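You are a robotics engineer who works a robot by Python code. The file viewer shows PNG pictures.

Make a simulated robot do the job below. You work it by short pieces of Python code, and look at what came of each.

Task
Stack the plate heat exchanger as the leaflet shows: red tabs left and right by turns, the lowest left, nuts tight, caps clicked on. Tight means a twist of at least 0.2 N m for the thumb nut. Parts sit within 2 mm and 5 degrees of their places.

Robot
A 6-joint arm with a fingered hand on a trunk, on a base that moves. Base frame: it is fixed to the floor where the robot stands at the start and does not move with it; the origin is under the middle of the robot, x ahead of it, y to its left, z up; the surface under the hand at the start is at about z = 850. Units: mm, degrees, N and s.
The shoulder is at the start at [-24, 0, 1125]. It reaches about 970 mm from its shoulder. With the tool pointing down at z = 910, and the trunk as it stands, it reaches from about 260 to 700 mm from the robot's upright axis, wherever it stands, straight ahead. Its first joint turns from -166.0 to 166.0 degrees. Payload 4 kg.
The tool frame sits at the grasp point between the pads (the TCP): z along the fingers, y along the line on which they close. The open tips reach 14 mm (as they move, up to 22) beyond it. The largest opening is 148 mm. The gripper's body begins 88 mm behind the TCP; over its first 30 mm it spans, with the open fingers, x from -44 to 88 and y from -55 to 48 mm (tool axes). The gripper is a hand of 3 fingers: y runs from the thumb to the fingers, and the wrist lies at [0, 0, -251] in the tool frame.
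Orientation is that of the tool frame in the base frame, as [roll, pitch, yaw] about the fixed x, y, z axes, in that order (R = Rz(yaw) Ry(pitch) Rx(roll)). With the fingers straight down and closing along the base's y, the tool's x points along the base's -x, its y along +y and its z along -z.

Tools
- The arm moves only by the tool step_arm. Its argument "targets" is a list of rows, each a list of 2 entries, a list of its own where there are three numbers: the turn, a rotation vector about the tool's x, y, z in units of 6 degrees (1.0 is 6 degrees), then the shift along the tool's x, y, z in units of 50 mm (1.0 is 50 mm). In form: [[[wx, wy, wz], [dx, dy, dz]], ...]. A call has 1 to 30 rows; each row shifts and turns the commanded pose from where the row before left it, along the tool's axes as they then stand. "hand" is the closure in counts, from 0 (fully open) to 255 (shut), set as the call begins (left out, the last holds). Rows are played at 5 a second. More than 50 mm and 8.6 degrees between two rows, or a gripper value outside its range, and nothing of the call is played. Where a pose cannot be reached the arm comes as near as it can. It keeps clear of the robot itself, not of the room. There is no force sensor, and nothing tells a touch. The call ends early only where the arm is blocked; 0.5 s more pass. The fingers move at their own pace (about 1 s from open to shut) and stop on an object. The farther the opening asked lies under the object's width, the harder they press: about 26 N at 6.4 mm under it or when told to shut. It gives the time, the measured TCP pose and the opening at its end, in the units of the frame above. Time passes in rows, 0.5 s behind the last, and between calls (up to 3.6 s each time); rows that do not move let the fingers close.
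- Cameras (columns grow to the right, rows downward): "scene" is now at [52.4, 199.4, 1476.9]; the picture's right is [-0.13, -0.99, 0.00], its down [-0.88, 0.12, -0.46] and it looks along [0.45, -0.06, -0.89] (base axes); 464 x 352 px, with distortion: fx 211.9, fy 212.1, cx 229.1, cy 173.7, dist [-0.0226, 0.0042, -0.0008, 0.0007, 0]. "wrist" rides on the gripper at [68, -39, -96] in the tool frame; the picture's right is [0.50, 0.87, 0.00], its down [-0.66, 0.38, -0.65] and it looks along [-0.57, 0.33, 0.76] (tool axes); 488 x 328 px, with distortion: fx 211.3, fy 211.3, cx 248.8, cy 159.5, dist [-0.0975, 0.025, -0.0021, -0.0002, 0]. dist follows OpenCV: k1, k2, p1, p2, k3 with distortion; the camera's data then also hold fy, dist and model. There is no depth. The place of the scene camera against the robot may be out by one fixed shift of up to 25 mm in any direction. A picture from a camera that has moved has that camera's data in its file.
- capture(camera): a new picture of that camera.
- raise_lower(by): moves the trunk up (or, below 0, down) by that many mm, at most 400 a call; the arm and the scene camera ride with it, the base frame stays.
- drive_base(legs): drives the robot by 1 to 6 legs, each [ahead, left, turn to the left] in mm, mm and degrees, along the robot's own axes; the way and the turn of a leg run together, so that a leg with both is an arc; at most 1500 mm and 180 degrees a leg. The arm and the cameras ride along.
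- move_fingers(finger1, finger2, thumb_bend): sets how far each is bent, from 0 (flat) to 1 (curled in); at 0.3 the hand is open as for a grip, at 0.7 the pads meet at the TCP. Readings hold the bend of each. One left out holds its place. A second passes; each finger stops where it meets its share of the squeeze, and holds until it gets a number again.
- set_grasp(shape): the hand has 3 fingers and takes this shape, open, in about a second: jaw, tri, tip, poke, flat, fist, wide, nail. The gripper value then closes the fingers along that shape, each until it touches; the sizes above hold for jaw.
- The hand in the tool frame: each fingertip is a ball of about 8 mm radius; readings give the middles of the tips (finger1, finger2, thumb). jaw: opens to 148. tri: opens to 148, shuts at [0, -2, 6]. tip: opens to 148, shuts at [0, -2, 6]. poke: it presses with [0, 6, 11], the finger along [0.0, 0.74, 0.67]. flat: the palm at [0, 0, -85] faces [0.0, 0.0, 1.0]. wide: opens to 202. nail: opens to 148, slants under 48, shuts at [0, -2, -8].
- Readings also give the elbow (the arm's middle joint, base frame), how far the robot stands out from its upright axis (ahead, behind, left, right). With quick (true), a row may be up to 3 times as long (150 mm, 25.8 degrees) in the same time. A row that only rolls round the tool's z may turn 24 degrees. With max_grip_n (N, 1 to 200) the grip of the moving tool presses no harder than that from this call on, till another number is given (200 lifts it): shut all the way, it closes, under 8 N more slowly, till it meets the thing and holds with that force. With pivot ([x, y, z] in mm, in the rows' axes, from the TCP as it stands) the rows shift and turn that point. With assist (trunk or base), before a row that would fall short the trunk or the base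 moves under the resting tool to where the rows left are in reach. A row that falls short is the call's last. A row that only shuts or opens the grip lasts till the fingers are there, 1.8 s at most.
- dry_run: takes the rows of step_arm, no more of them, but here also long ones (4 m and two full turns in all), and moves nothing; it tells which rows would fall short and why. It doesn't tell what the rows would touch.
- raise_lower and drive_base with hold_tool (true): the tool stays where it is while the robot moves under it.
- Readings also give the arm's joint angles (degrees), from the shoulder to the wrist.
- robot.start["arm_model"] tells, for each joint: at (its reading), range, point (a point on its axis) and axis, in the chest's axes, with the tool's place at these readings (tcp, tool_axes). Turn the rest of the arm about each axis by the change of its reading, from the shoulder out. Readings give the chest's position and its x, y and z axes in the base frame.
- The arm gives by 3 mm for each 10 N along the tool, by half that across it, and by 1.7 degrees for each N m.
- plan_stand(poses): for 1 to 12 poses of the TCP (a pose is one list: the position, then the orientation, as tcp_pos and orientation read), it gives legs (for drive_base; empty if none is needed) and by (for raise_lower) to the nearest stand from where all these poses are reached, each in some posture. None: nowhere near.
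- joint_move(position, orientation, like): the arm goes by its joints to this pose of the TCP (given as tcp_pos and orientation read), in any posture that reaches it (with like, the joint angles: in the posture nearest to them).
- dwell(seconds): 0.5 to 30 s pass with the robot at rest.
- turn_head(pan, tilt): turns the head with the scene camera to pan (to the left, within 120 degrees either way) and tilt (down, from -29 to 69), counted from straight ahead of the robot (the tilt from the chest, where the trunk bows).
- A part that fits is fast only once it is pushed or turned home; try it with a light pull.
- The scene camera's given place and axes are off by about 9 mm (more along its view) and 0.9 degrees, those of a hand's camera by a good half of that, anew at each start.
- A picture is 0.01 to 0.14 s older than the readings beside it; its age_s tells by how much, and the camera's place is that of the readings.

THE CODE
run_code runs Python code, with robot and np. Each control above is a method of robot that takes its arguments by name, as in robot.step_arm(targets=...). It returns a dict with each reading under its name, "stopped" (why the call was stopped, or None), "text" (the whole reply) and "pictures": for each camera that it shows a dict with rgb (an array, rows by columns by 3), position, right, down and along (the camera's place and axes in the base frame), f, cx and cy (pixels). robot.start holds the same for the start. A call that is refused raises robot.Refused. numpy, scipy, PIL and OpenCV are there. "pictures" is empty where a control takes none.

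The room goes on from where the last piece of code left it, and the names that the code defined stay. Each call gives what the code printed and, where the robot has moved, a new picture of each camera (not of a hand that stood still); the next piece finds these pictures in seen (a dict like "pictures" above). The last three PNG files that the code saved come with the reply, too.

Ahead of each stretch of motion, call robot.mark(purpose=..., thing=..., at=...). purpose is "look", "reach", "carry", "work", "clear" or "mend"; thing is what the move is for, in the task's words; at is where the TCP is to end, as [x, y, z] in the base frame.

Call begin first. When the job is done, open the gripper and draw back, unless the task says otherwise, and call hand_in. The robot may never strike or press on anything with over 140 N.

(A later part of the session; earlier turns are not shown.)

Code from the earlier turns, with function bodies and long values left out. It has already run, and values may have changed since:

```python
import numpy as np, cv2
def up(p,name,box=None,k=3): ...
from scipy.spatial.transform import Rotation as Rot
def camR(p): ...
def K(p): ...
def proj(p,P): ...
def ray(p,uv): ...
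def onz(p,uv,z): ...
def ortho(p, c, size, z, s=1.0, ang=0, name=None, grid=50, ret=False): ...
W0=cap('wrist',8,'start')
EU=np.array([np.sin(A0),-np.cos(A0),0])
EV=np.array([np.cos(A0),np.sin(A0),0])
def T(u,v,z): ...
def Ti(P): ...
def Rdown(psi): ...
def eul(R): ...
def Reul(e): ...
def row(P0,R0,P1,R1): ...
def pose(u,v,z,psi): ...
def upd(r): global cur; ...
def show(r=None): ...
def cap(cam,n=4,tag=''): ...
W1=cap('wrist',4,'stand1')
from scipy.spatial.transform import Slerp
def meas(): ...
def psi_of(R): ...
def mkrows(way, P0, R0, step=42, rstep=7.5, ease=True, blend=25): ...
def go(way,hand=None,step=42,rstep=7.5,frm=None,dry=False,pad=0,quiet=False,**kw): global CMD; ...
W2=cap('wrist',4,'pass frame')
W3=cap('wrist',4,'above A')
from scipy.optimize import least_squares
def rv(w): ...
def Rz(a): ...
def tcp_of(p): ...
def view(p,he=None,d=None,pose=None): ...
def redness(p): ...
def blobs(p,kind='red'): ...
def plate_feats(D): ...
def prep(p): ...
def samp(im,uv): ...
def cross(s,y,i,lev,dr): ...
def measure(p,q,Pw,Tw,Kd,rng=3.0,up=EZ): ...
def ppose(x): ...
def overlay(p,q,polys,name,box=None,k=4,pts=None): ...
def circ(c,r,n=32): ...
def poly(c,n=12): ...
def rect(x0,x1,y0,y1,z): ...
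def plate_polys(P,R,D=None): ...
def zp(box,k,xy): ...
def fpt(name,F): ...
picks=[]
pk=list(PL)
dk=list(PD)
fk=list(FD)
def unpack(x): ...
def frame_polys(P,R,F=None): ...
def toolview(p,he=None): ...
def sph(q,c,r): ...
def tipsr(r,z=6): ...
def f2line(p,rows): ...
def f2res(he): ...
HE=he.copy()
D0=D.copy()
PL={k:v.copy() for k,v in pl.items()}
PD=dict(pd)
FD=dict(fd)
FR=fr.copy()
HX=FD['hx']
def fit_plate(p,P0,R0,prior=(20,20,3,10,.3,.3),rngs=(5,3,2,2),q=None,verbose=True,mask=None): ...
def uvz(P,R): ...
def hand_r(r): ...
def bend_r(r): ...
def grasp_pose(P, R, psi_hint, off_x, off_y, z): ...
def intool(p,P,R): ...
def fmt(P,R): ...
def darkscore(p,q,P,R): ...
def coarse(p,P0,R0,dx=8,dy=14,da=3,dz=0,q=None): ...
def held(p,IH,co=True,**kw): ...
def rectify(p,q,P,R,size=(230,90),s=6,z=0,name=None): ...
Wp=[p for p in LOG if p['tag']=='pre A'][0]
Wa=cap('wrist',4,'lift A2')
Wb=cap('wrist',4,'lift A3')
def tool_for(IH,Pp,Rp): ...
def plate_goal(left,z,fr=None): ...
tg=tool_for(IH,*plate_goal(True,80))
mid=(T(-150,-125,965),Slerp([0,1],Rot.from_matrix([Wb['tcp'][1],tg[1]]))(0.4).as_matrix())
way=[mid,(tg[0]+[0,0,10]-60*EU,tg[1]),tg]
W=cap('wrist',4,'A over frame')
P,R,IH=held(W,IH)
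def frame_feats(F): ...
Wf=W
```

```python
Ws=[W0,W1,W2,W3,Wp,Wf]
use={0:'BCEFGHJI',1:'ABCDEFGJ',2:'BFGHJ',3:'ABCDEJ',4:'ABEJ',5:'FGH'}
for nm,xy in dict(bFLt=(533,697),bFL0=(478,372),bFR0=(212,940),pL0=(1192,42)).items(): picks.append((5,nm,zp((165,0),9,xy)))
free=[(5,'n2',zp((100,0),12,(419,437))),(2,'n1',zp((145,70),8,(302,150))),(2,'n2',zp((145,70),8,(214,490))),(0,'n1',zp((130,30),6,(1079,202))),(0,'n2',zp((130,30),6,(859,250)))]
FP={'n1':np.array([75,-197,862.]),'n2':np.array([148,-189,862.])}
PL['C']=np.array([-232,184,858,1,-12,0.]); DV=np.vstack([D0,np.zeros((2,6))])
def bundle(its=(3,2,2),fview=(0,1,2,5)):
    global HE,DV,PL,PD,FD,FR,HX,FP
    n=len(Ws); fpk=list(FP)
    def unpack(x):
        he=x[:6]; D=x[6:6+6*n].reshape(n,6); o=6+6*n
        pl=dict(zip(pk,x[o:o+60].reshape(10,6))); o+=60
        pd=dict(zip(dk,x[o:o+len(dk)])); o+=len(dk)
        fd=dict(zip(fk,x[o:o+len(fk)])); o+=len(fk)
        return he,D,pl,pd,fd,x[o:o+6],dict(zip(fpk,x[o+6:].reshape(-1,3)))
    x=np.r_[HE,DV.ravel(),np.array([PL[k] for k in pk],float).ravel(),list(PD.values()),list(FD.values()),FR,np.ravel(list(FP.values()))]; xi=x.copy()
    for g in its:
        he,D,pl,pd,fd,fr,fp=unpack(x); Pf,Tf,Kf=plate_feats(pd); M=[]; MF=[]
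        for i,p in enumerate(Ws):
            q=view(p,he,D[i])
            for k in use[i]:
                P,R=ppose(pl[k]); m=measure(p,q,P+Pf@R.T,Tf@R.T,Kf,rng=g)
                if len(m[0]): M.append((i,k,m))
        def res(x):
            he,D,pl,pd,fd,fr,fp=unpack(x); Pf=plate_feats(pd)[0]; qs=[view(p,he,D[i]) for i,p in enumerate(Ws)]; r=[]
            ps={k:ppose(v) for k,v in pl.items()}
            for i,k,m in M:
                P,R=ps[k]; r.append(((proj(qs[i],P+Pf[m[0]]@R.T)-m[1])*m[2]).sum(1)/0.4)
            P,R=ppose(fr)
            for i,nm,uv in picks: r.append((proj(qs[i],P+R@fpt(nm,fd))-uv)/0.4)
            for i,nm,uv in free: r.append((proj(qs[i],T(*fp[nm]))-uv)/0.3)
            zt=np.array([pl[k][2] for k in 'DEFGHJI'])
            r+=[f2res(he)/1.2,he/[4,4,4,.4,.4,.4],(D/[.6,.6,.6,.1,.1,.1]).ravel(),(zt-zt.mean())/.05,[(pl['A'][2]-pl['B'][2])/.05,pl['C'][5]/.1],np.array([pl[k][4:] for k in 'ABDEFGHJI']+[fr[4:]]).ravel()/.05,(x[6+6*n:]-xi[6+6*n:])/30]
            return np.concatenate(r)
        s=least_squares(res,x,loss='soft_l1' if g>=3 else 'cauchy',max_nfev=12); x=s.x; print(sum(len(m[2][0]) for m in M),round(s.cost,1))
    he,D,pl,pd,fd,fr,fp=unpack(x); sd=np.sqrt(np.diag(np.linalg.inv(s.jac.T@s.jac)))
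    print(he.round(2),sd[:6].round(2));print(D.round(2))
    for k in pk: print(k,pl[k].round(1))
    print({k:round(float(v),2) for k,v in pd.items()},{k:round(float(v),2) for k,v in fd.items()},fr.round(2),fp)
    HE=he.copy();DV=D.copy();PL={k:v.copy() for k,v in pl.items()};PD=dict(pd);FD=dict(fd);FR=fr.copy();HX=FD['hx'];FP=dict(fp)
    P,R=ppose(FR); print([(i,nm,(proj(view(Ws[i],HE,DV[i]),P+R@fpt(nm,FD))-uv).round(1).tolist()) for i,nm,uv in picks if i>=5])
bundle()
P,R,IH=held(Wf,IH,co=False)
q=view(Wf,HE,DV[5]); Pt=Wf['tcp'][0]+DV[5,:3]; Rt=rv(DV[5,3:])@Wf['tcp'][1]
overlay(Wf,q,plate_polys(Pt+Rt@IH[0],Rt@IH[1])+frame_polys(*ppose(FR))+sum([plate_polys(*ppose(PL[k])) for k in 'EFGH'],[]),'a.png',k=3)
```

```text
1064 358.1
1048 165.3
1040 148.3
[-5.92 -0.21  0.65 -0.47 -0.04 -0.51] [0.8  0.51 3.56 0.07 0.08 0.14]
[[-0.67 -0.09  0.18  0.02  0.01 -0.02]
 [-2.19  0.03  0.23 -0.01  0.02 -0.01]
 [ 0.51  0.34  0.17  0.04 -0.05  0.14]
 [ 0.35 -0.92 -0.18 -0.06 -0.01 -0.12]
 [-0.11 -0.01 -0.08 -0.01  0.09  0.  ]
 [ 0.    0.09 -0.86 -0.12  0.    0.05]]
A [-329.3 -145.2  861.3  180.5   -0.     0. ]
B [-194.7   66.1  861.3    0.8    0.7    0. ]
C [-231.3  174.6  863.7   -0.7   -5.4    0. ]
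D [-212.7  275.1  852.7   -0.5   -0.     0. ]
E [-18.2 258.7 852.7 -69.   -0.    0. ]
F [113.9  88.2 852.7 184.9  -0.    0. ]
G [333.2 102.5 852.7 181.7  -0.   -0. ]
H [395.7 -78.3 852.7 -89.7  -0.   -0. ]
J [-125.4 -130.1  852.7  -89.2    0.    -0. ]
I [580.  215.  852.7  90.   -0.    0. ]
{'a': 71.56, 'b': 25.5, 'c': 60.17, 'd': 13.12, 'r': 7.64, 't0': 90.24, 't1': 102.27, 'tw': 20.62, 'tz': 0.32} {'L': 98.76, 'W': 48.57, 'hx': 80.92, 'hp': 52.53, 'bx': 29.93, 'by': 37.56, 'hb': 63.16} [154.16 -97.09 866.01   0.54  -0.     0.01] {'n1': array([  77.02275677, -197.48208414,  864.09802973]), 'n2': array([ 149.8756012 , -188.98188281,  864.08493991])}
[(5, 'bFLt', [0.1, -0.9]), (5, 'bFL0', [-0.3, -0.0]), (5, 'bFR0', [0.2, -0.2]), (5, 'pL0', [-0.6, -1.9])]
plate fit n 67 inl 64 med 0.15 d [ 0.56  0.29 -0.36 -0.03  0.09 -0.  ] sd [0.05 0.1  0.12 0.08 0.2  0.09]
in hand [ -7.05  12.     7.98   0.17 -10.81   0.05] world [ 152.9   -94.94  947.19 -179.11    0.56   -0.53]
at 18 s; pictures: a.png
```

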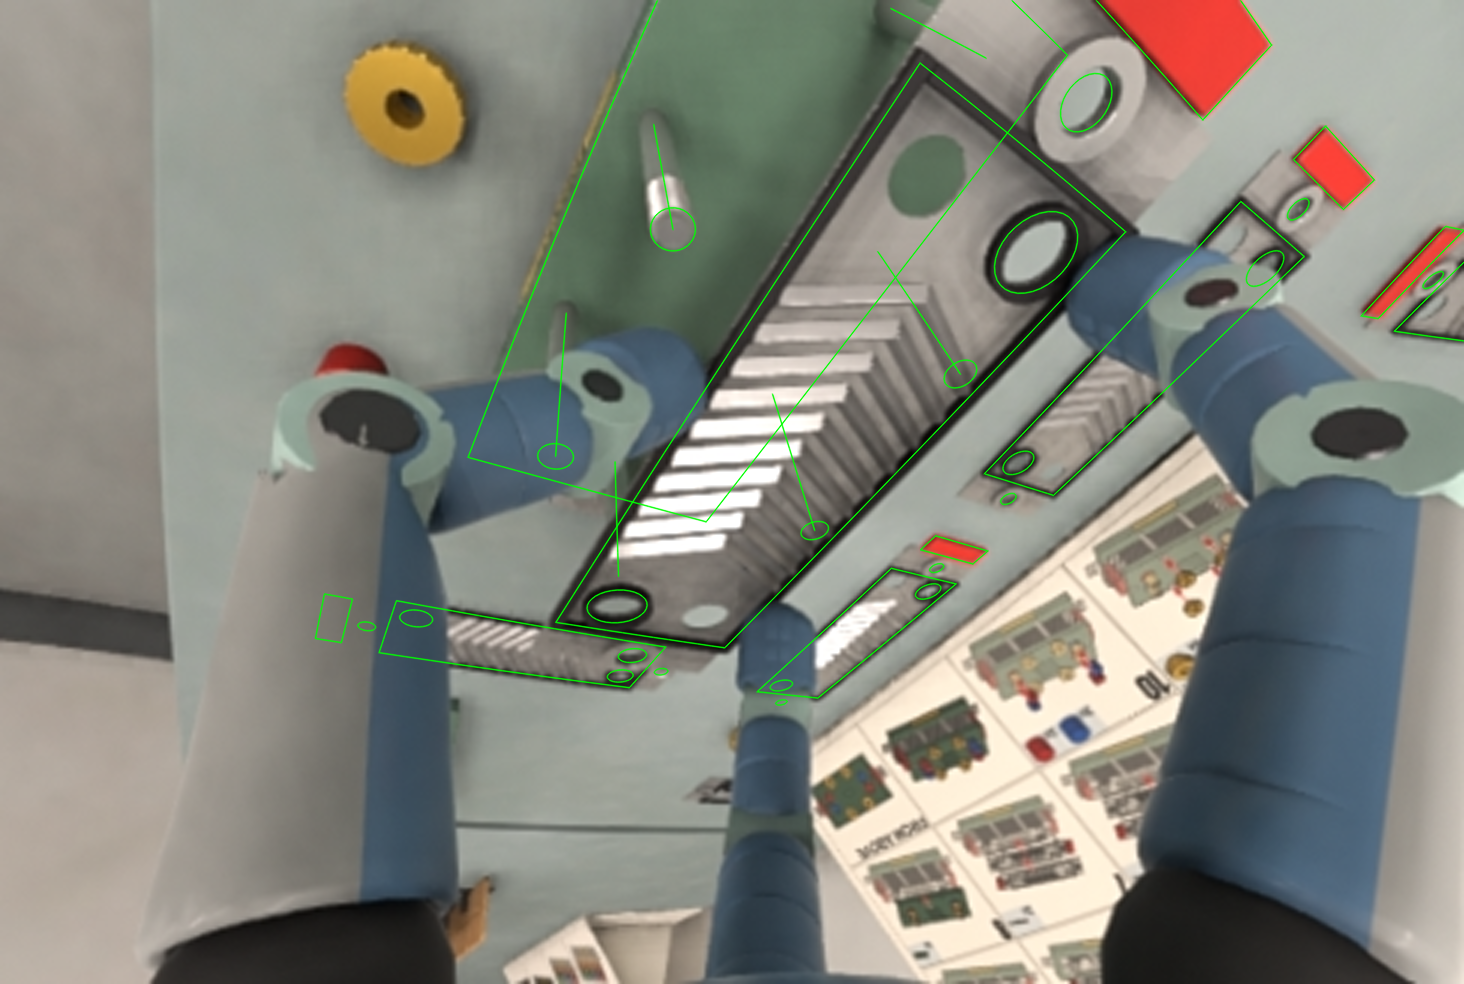

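```python
tg=tool_for(IH,*plate_goal(True,58.5))
go(tg,frm=(Pt,Rt),step=10)
W=cap('wrist',4,'A at tips')
def sil_feats(q,Pf,Rf,F,zmin=0,bolts=True):
    # silhouette edges of the frame as seen from q: (points,tangents) in world; green on the left of the tangent
    c=Rf.T@(q['position']-Pf); P,Tn,Kd=frame_feats(F); N=np.cross(Tn,[0,0,1.])
    vis=((c-P)*N).sum(1)>0; P=P.copy(); P[vis,2]=-15.5
    P=list(P);Tn=list(Tn)
    if bolts:
      for sx in(1,-1):
        for sy in(1,-1):
            b=np.array([sx*F['bx'],sy*F['by'],0]); d=b-c; d[2]=0; d/=np.linalg.norm(d); a0=np.arctan2(d[1],d[0])
            for an in a0+np.radians([-80,-60,-40,-20,0,20,40,60,80]):
                e=np.array([np.cos(an),np.sin(an),0]); P.append(b+e*3.8+[0,0,F['hb']-.2]); Tn.append([e[1],-e[0],0])
    P=np.array(P);Tn=np.array(Tn,float)
    return Pf+P@Rf.T,Tn@Rf.T,np.full(len(P),3)
def occl(q,Pw,occ):
    bad=np.zeros(len(Pw),bool)
    for (P,R,x0,x1,y0,y1) in occ:
        c=R.T@(q['position']-P); a=(Pw-P)@R; t=c[2]/(c[2]-a[:,2]+1e-9); h=c+(a-c)*t[:,None]
        bad|=(t>0)&(t<1)&(h[:,0]>x0)&(h[:,0]<x1)&(h[:,1]>y0)&(h[:,1]<y1)
    return bad
REST=list('BCDEFGHJ')
def localize(p,ih=None,rngs=(3,2,2),prior=(.8,.8,.8,.12,.12,.12),d0=None,plates=None,verbose=True,stack=None):
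    view(p); d=np.zeros(6) if d0 is None else np.array(d0,float); Pf,Tf,Kf=plate_feats(PD)
    for g in rngs:
        q=view(p,HE,d); Pt=p['tcp'][0]+d[:3]; Rt=rv(d[3:])@p['tcp'][1]
        occ=[] if ih is None else [(Pt+Rt@ih[0],Rt@ih[1],-95,107,-31,31)]
        if stack: occ.append((ppose(FR)[0]+[0,0,stack],ppose(FR)[1],-107,107,-31,31))
        sets=[]
        for k in (REST if plates is None else plates):
            if k in 'CI': continue
            P,R=ppose(PL[k]); sets.append((k,P+Pf@R.T,Tf@R.T,Kf))
        sets.append(('fr',)+sil_feats(q,*ppose(FR),FD))
        X=[];U=[];N=[];nm=[]
        for k,Pw,Tw,Kd in sets:
            ok=~occl(q,Pw,occ); Pw,Tw,Kd=Pw[ok],Tw[ok],Kd[ok]
            if not len(Pw): continue
            m=measure(p,q,Pw,Tw,Kd,rng=g); X.append(Pw[m[0]]);U.append(m[1]);N.append(m[2]);nm+=[k]*len(m[0])
        X,U,N=map(np.concatenate,(X,U,N)); nm=np.array(nm)
        f=lambda d:np.r_[((proj(view(p,HE,d),X)-U)*N).sum(1)/0.5,d/np.array(prior)]
        s=least_squares(f,d,loss='cauchy',f_scale=1. if g<4 else 3.); d=s.x
    r=s.fun[:-6]*.5; sd=np.sqrt(np.diag(np.linalg.inv(s.jac.T@s.jac)))
    if verbose: print('loc d',d.round(2),'sd',sd.round(2),{str(k):(int((nm==k).sum()),round(float(np.median(np.abs(r[nm==k]))),2)) for k in set(nm)})
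    p['d']=d; p['lm']=U; p['loc']=(p['tcp'][0]+d[:3],rv(d[3:])@p['tcp'][1]); return p['loc']
def rel_frame(P,R):
    Pf,Rf=ppose(FR); p=Rf.T@(P-Pf); Q=Rf.T@R
    hs=sorted([(p+Q@[s*HX,0,0]).tolist() for s in(1,-1)])
    print('plate in frame',p.round(2),'holes off L',(np.array(hs[0])-[-HX,0,0]).round(2),'R',(np.array(hs[1])-[HX,0,0]).round(2),'roll',np.degrees(np.arcsin(Q[1,2])).round(2))
def check(p,IH,name='a.png',co=True,**kw):
    P,R,ih=held(p,IH,co=co); Pt,Rt=localize(p,ih,**kw); P,R=Pt+Rt@ih[0],Rt@ih[1]; rel_frame(P,R)
    if name: overlay(p,view(p,HE,p['d']),plate_polys(P,R)+frame_polys(*ppose(FR)),name,k=3,pts=np.vstack([p['lm'],p['m']]))
    return ih
IH=check(W,IH)
up(W,'b.png',box=(325,0,405,70),k=12); up(W,'c.png',box=(170,180,250,240),k=12)
```

```text
t 19.2 stopped None tcp [419.1, 16.7, 929.4] uvz [ 145.8 -111.   929.4] ori [169.3, 0.2, 127.8] w 65.7 fingers bend [0.38, 0.38, 0.61] 
 tips [[55.3, 40.8, 4.8], [-53.7, 40.4, 5.0], [0.1, -19.1, 3.1]] 
 q [41.8, 15.8, 0.0, 129.4, 31.1, 24.2, -70.6] base [32.5, 31.8, 36.5] chest [-14.1, 1.7, 1128.5]
 err uvz [-1.44 -0.57 -0.7 ] rot [-0.24 -0.05  0.08]
plate fit n 64 inl 57 med 0.2 d [ 0.   -0.   -0.1   0.08 -0.36  0.01] sd [0.06 0.13 0.15 0.1  0.29 0.1 ]
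in hand [ -7.04  11.98   8.08   0.1  -10.46   0.04] world [ 153.25  -97.28  924.11 -179.37   -0.18    0.16]
loc d [ 0.32 -0.24  0.06  0.18 -0.1  -0.1 ] sd [0.26 0.19 0.3  0.05 0.07 0.06] {'fr': (11, 0.56), 'H': (9, 0.06), 'G': (36, 0.19), 'F': (57, 0.14), 'E': (9, 0.21)}
plate in frame [-0.51 -0.07 58.2 ] holes off L [-0.51 -0.06 58.08] R [-0.51 -0.08 58.32] roll -0.37
at 19 s; pictures: scene, wrist, a.png, b.png, c.png
```

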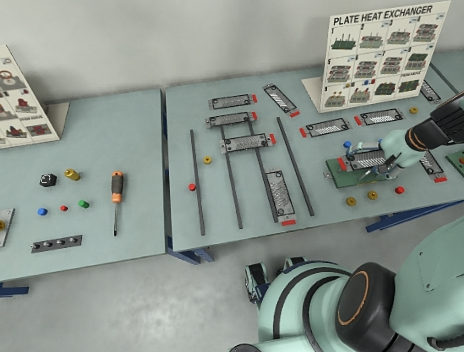

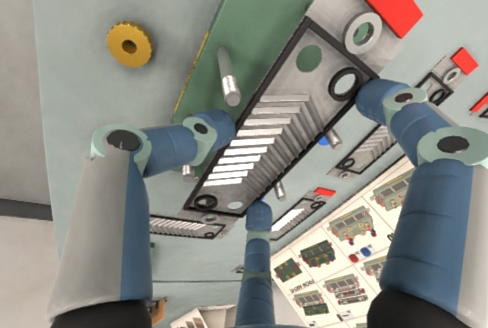

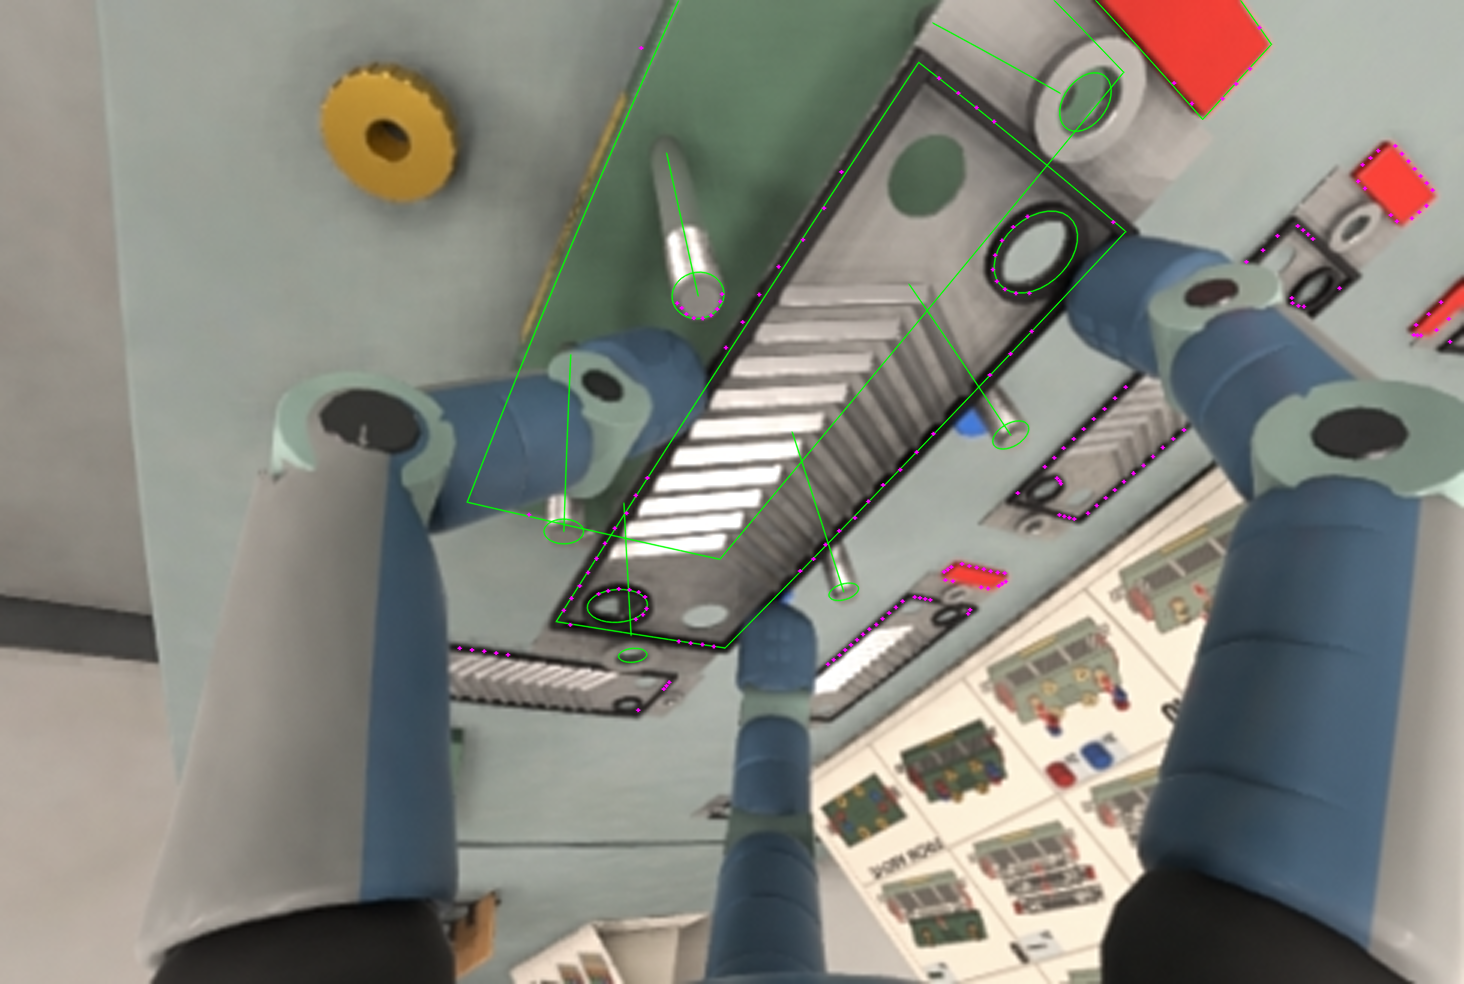

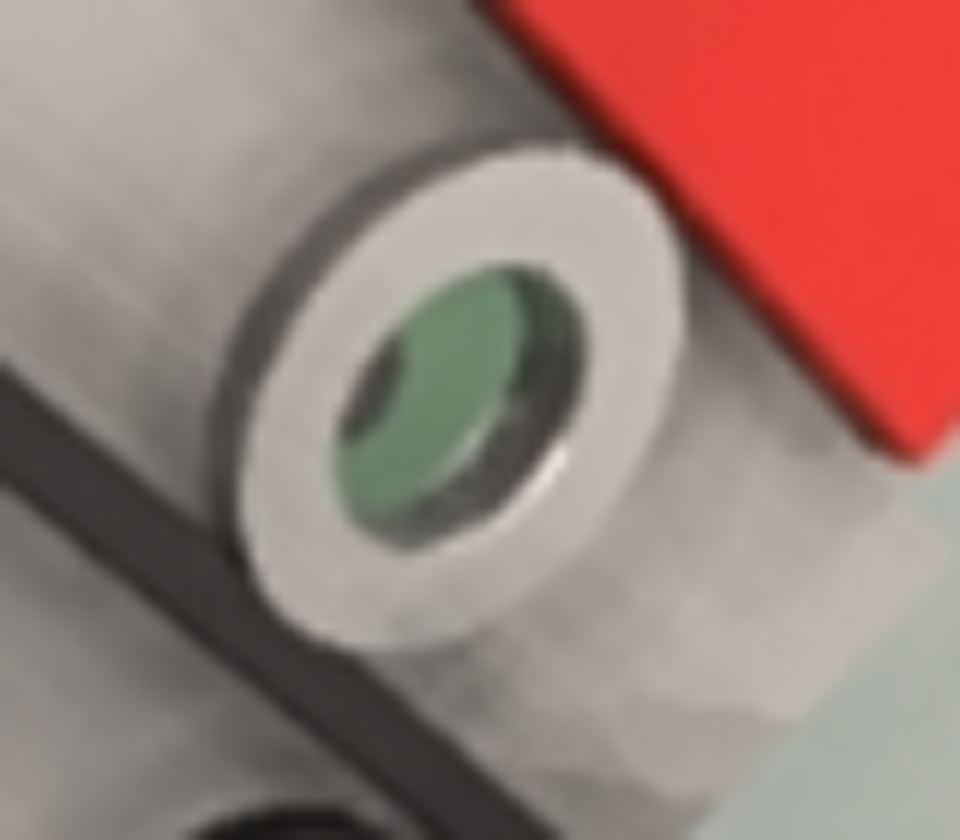

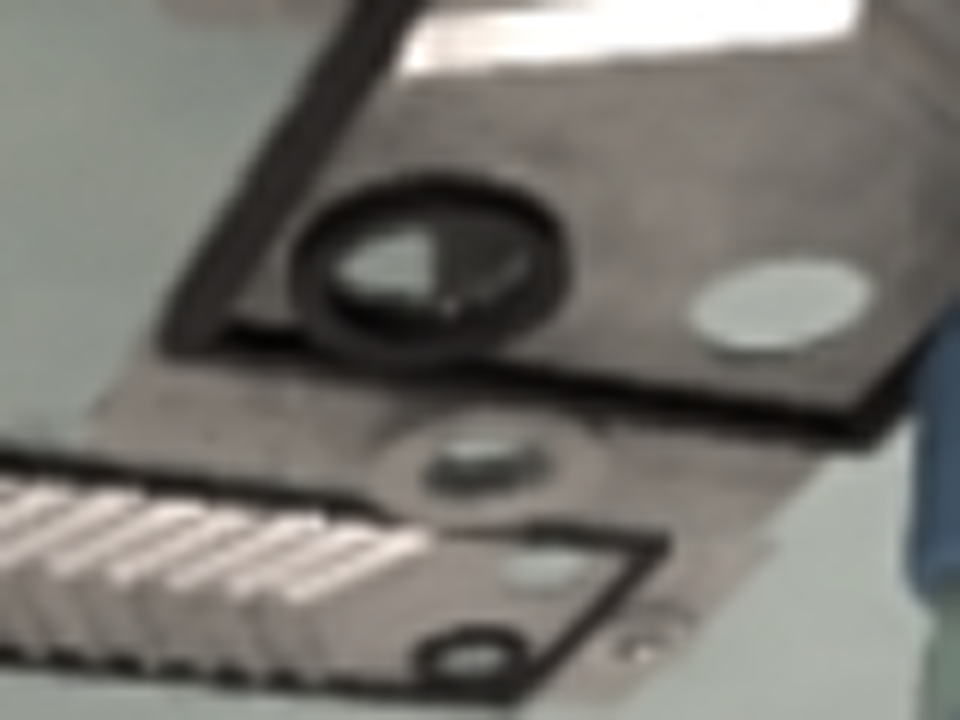

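```python
tg=tool_for(IH,*plate_goal(True,43))
go(tg,frm=W['loc'],step=5)
W=cap('wrist',4,'A on pins'); IH=check(W,IH)
up(W,'b.png',box=(325,0,425,80),k=10); up(W,'c.png',box=(170,180,250,250),k=12)
```

```text
t 20.5 stopped None tcp [420.3, 16.3, 913.6] uvz [ 146.9 -110.3  913.6] ori [169.3, 0.2, 127.8] w 65.7 fingers bend [0.38, 0.38, 0.61] 
 tips [[55.3, 40.8, 4.8], [-53.7, 40.4, 5.0], [0.1, -19.1, 3.1]] 
 q [41.6, 18.1, 0.0, 129.7, 34.2, 22.0, -73.8] base [32.5, 31.8, 36.5] chest [-14.1, 1.7, 1128.5]
 err uvz [-0.38  0.1  -1.18] rot [-0.03 -0.33  0.15]
plate fit n 58 inl 48 med 0.17 d [ 0.   -0.    0.02 -0.07  0.19  0.  ] sd [0.05 0.13 0.14 0.08 0.25 0.09]
in hand [ -7.04  11.99   8.06   0.17 -10.64   0.06] world [ 153.77  -97.    907.87 -179.47   -0.05    0.17]
loc d [ 1.02 -0.01  0.92  0.1   0.15 -0.01] sd [0.34 0.34 0.35 0.06 0.12 0.09] {'fr': (5, 0.34), 'H': (23, 0.1), 'G': (38, 0.21), 'F': (48, 0.11), 'E': (2, 0.04)}
plate in frame [ 0.23  0.88 42.75] holes off L [ 0.23  0.92 42.75] R [ 0.23  0.85 42.74] roll 0.01
at 21 s; pictures: scene, wrist, a.png, b.png, c.png
```

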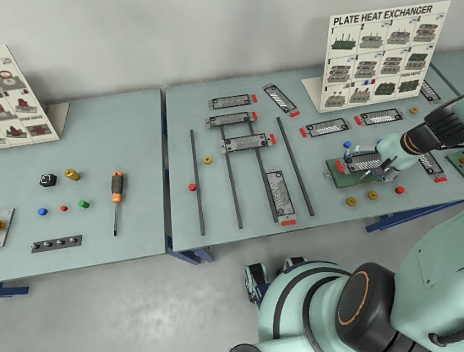

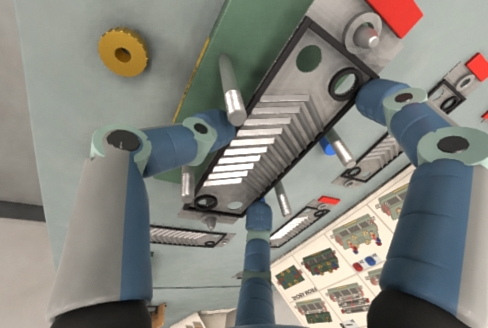

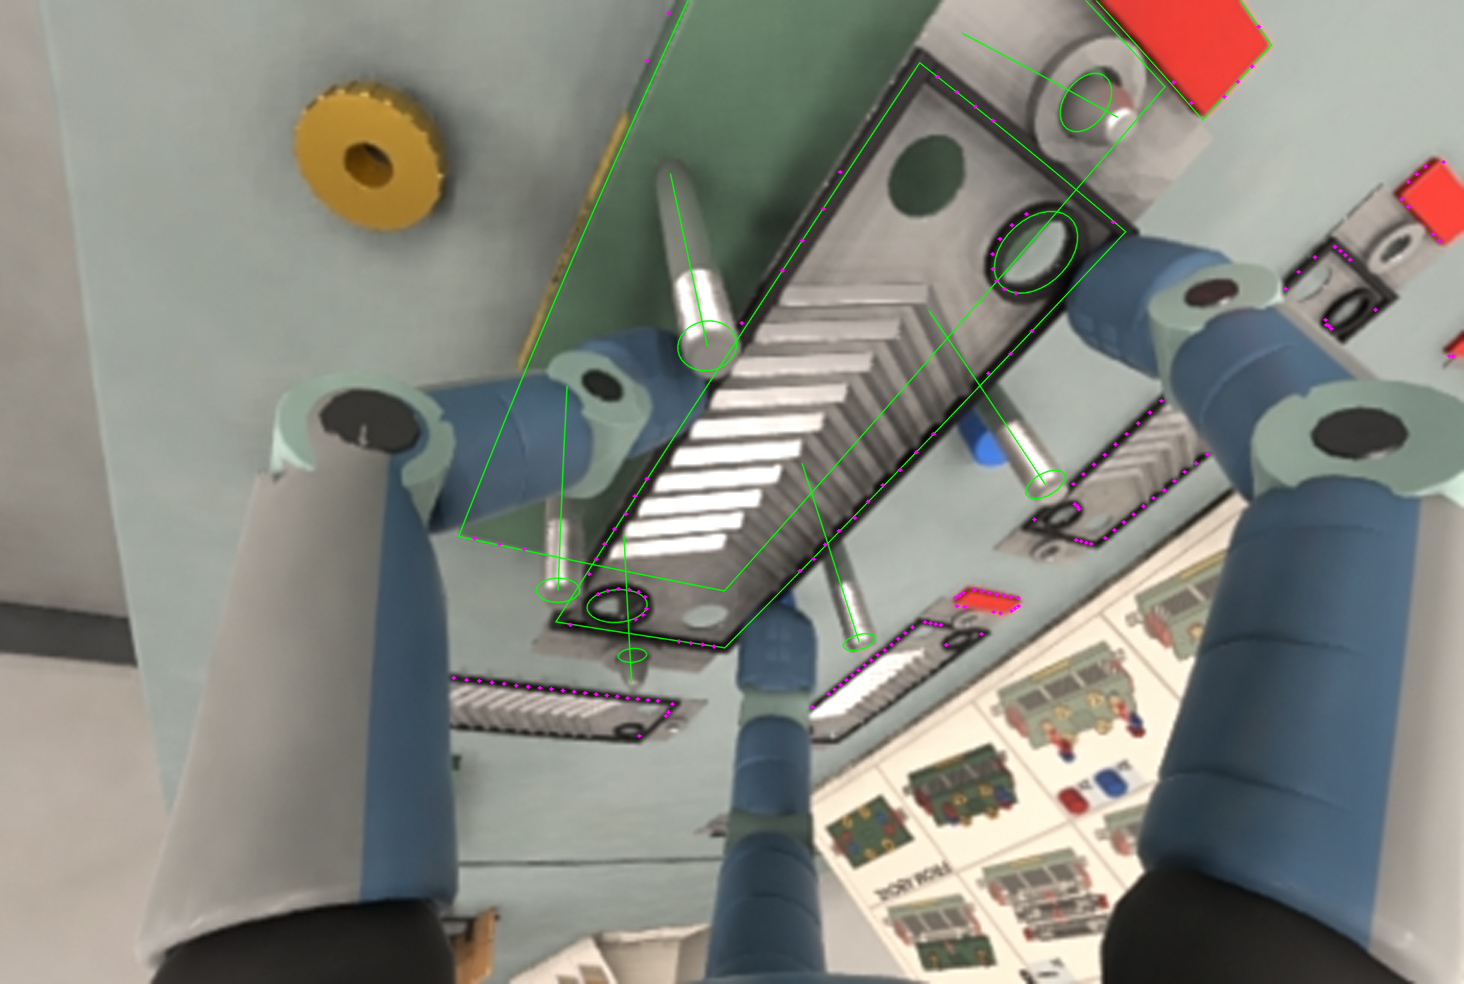

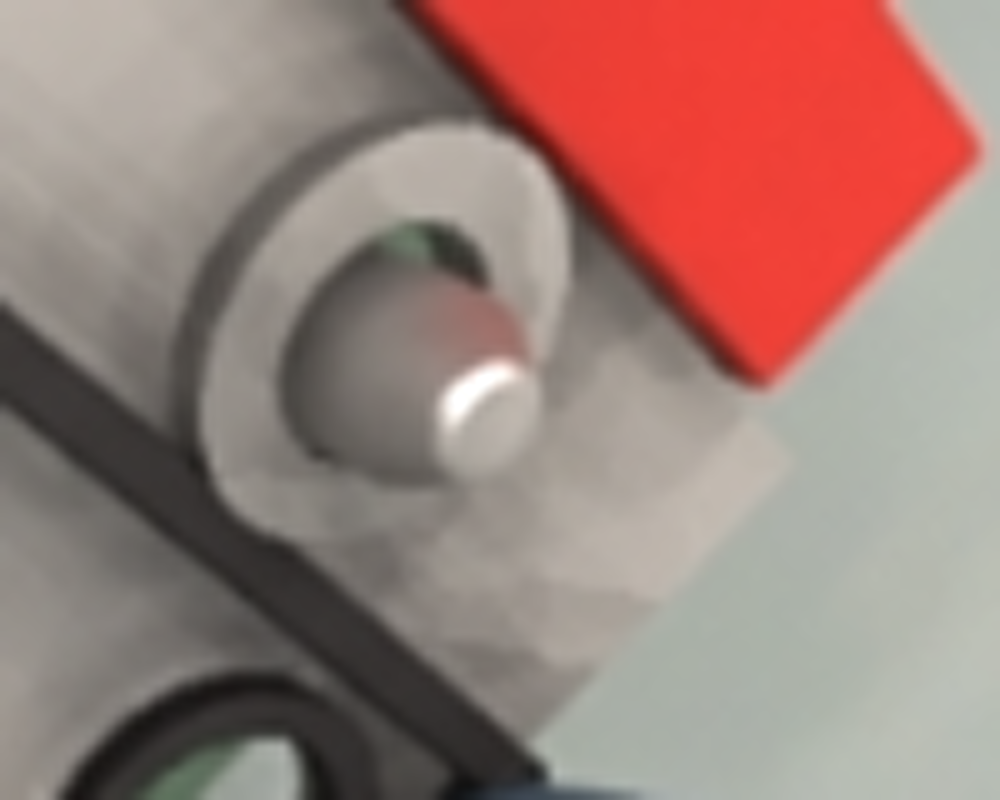

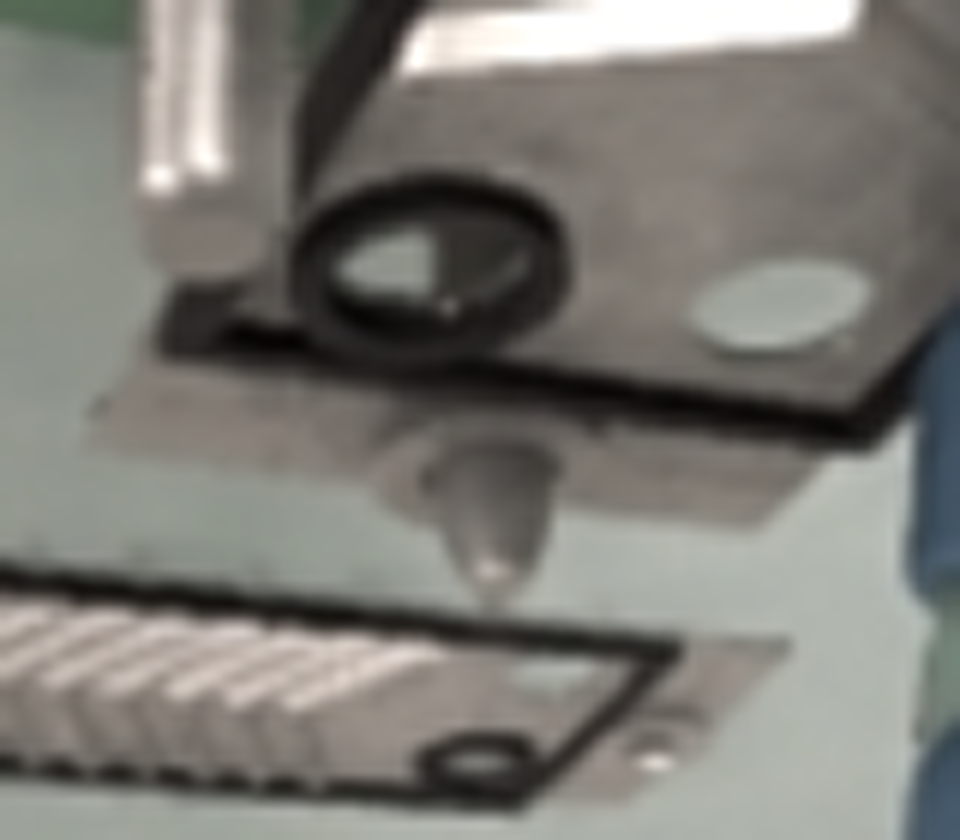

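```python
Won=W
tg=tool_for(IH,*plate_goal(True,10.3)); tg=(tg[0]+0.5*EU,tg[1])
go(tg,frm=W['loc'],step=11)
W=cap('wrist',4,'A down'); IH=check(W,IH); Wdn=W
robot.mark(purpose='clear',thing='first plate',at=list(tg[0]+[0,0,80]))
Pt,Rt=W['loc']
go((Pt+5*EV,Rt),frm=W['loc'],hand=48,step=2.0,ease=False) if False else go((Pt+5*EV,Rt),frm=W['loc'],hand=48,step=2.5)
W=cap('wrist',4,'A released'); up(W,'b.png',k=3)
```

```text
t 21.7 stopped None tcp [421.1, 14.2, 881.9] uvz [ 149.  -110.9  881.9] ori [169.3, 0.0, 127.7] w 65.7 fingers bend [0.38, 0.38, 0.62] 
 tips [[55.1, 41.2, 5.2], [-54.1, 40.7, 5.6], [-0.4, -17.2, 1.8]] 
 q [41.5, 22.8, 0.0, 130.0, 43.2, 17.9, -83.3] base [32.5, 31.8, 36.5] chest [-14.0, 1.8, 1128.5]
 err uvz [ 1.26 -0.49 -0.11] rot [ 0.01 -0.06 -0.02]
plate fit n 44 inl 34 med 0.2 d [ 0.09  0.61  0.39 -0.04  0.43 -0.02] sd [0.05 0.17 0.22 0.1  0.45 0.09]
in hand [ -6.96  12.94   7.84   0.21 -11.07   0.04] world [ 154.88  -97.28  876.53 -179.54    0.38    0.04]
loc d [ 0.74 -0.05  1.02  0.01  0.08  0.  ] sd [0.31 0.3  0.29 0.07 0.09 0.1 ] {'fr': (14, 0.1), 'G': (25, 0.23), 'F': (23, 0.05), 'H': (9, 0.35)}
plate in frame [ 1.21  0.35 11.52] holes off L [ 1.21  0.47 11.54] R [ 1.21  0.24 11.5 ] roll 0.44
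t 22.8 stopped None tcp [425.3, 16.7, 881.2] uvz [ 149.6 -106.1  881.2] ori [169.5, 0.1, 127.7] w 116.0 nail bend [0.37, 0.37, 0.39] 
 tips [[59.8, 35.2, 5.1], [-59.7, 35.9, 6.0], [0.5, -73.4, 4.2]] 
 q [40.9, 23.3, 0.0, 129.2, 41.6, 18.1, -81.1] base [32.4, 31.8, 36.5] chest [-13.9, 1.3, 1128.3]
 err uvz [ 1.01 -0.11 -1.64] rot [-0.17  0.03  0.02]
at 23 s; pictures: scene, wrist, a.png, b.png
```

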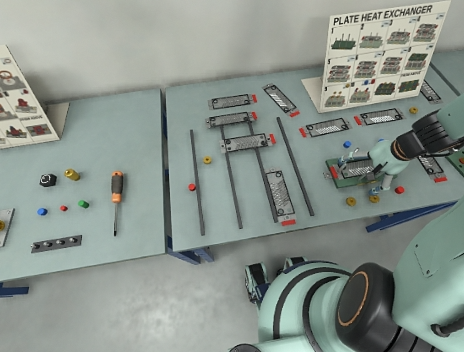

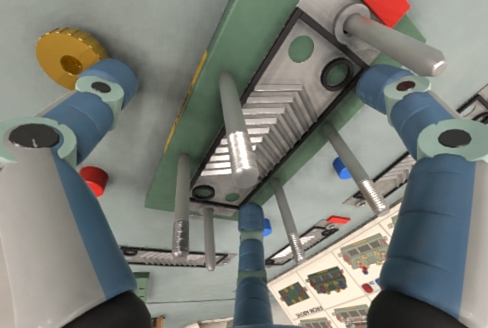

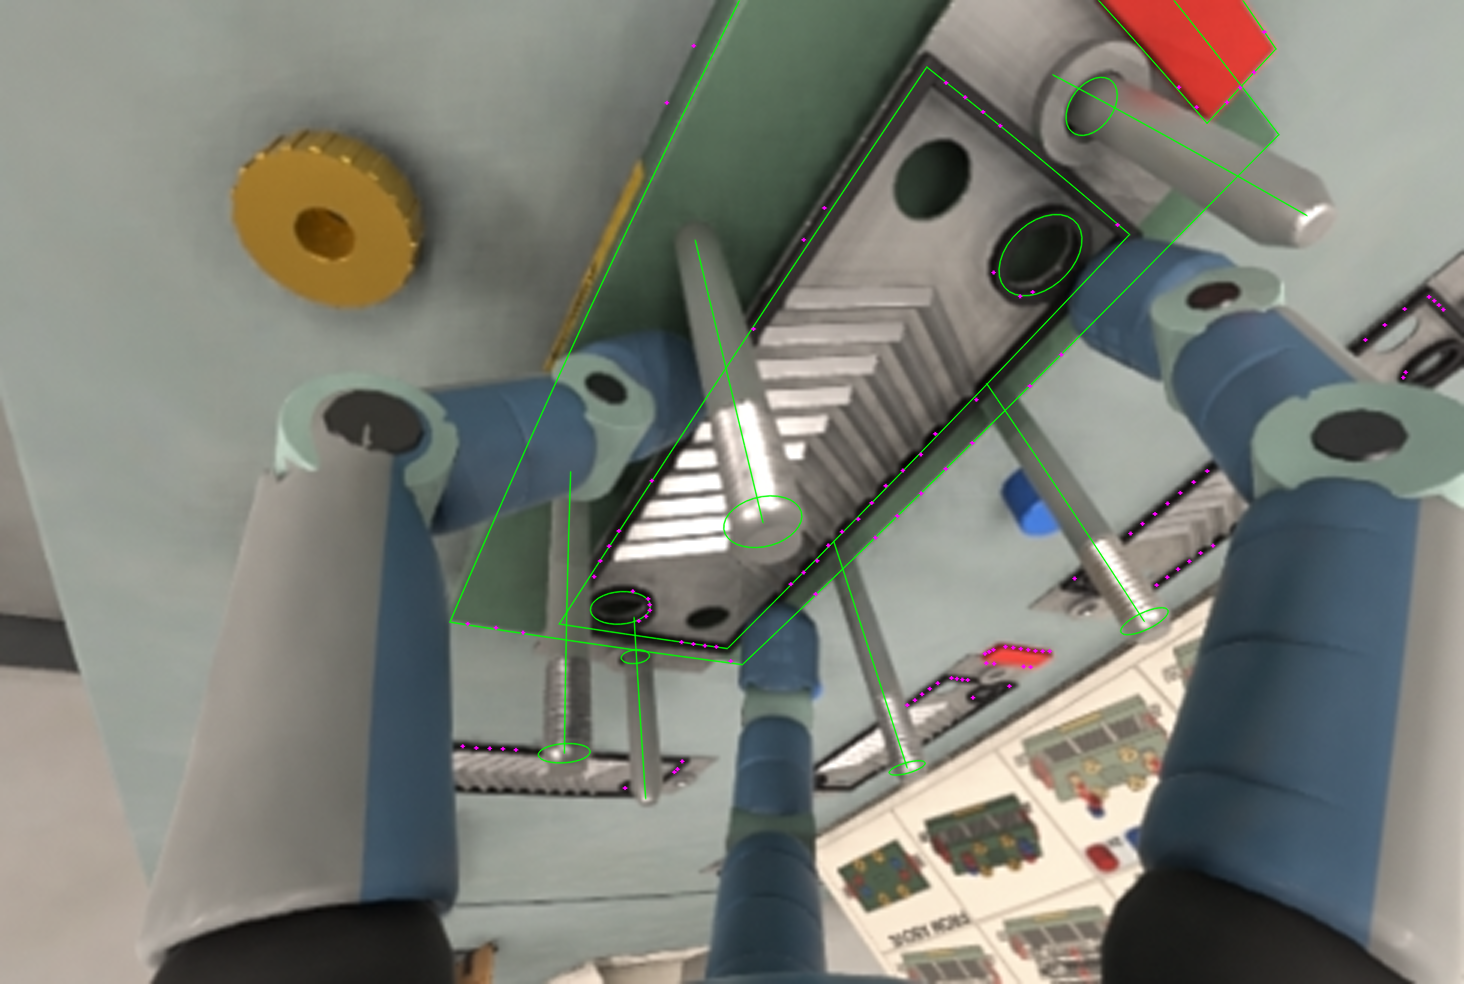

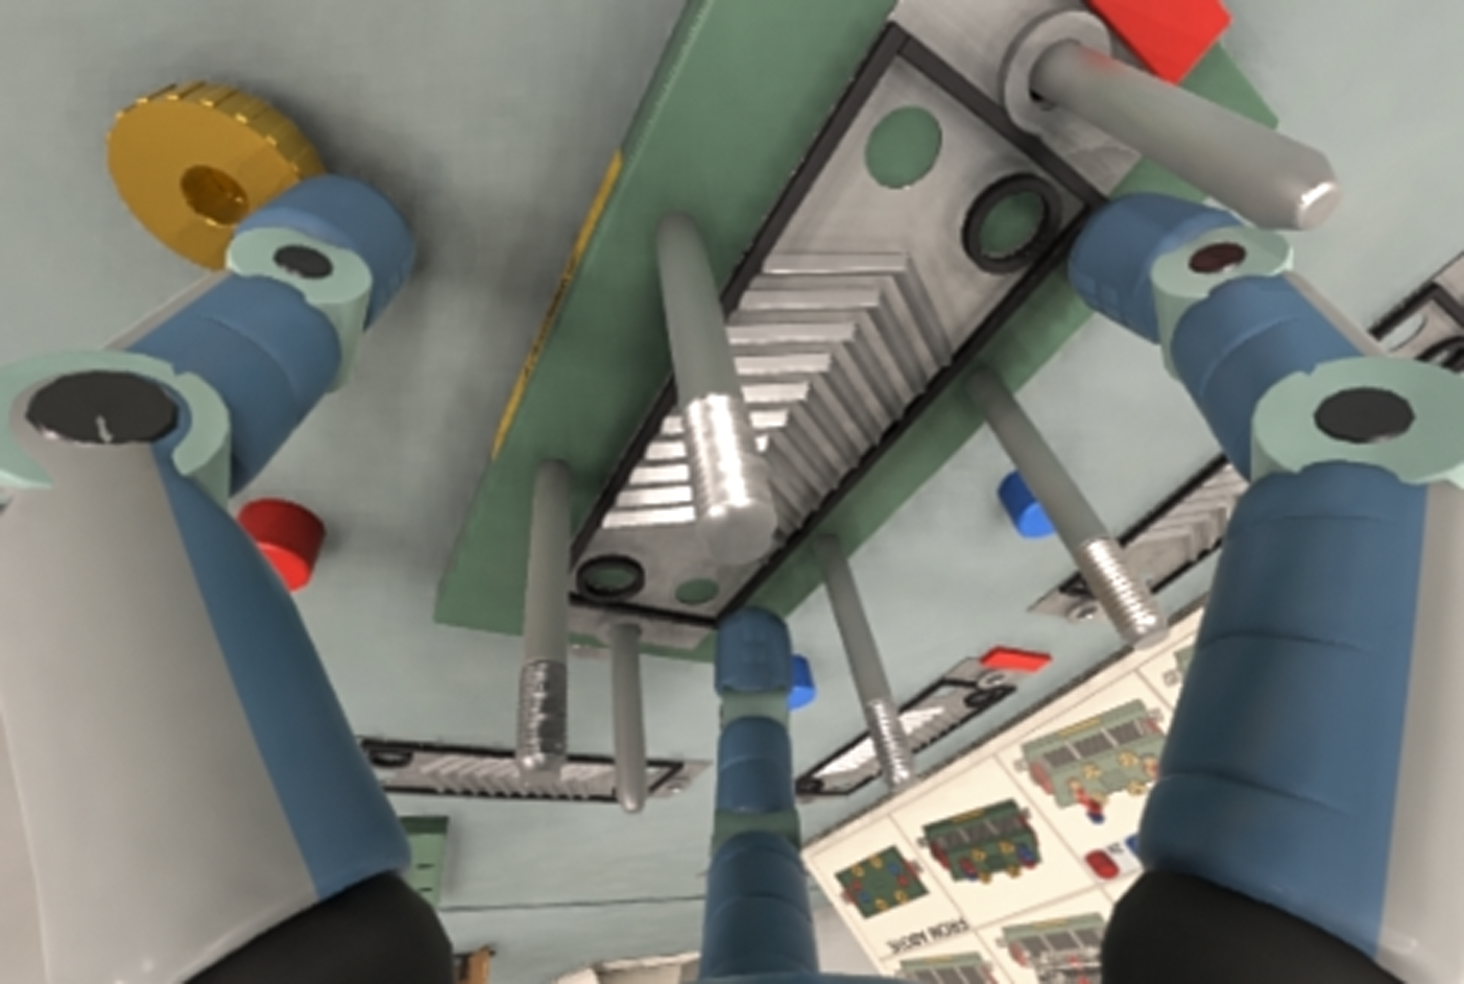

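```python
Wrel=W; Pt,Rt=view(W) and W['tcp']
robot.mark(purpose='clear',thing='first plate',at=list(Pt+[0,0,85]))
rows=mkrows([(Pt+[0,0,12]+2*EV,Rt)],Pt,Rt,step=3.5,ease=False)+mkrows([(Pt+[0,0,45]+2*EV,Rt),(T(130,-100,965),Rdown(37))],Pt+[0,0,12]+2*EV,Rt,step=20,rstep=5)
r=upd(robot.step_arm(targets=rows,hand=66)); show()
W=cap('wrist',4,'after A'); Wa1=W; localize(W)
Pf,Rf=ppose(FR); P,R=fit_plate(W,Pf+[0,0,2.6],Rf@Rz(180),q=view(W,HE,W['d']),prior=(2,2,3,2,1,1),rngs=(3,2,2)); rel_frame(P,R)
overlay(W,view(W,HE,W['d']),plate_polys(P,R)+frame_polys(*ppose(FR)),'a.png',k=3,pts=W['lm'])
```

```text
t 25.2 stopped None tcp [415.8, 36.2, 965.5] uvz [ 128.3 -101.9  965.5] ori [179.9, 0.1, 127.1] w 109.1 nail bend [0.41, 0.41, 0.41] 
 tips [[54.5, 31.3, 5.4], [-53.8, 31.3, 5.4], [-0.1, -63.0, 6.0]] 
 q [35.0, 13.5, 0.0, 122.0, 7.1, 38.3, -41.2] base [32.4, 31.8, 36.5] chest [-14.2, 1.7, 1128.5]
loc d [-0.21  0.2  -0.12  0.08 -0.14 -0.  ] sd [0.14 0.2  0.19 0.04 0.05 0.03] {'fr': (34, 0.27), 'H': (49, 0.13), 'G': (65, 0.19), 'F': (52, 0.13), 'E': (3, 0.24)}
plate fit n 82 inl 82 med 0.08 d [-1.2  -1.12 -2.13  0.07 -0.97 -0.02] sd [0.09 0.08 0.34 0.08 0.52 0.27]
plate in frame [1.2  1.12 0.47] holes off L [1.2  1.02 0.49] R [1.2  1.22 0.44] roll -0.97
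at 25 s; pictures: scene, wrist, a.png
```

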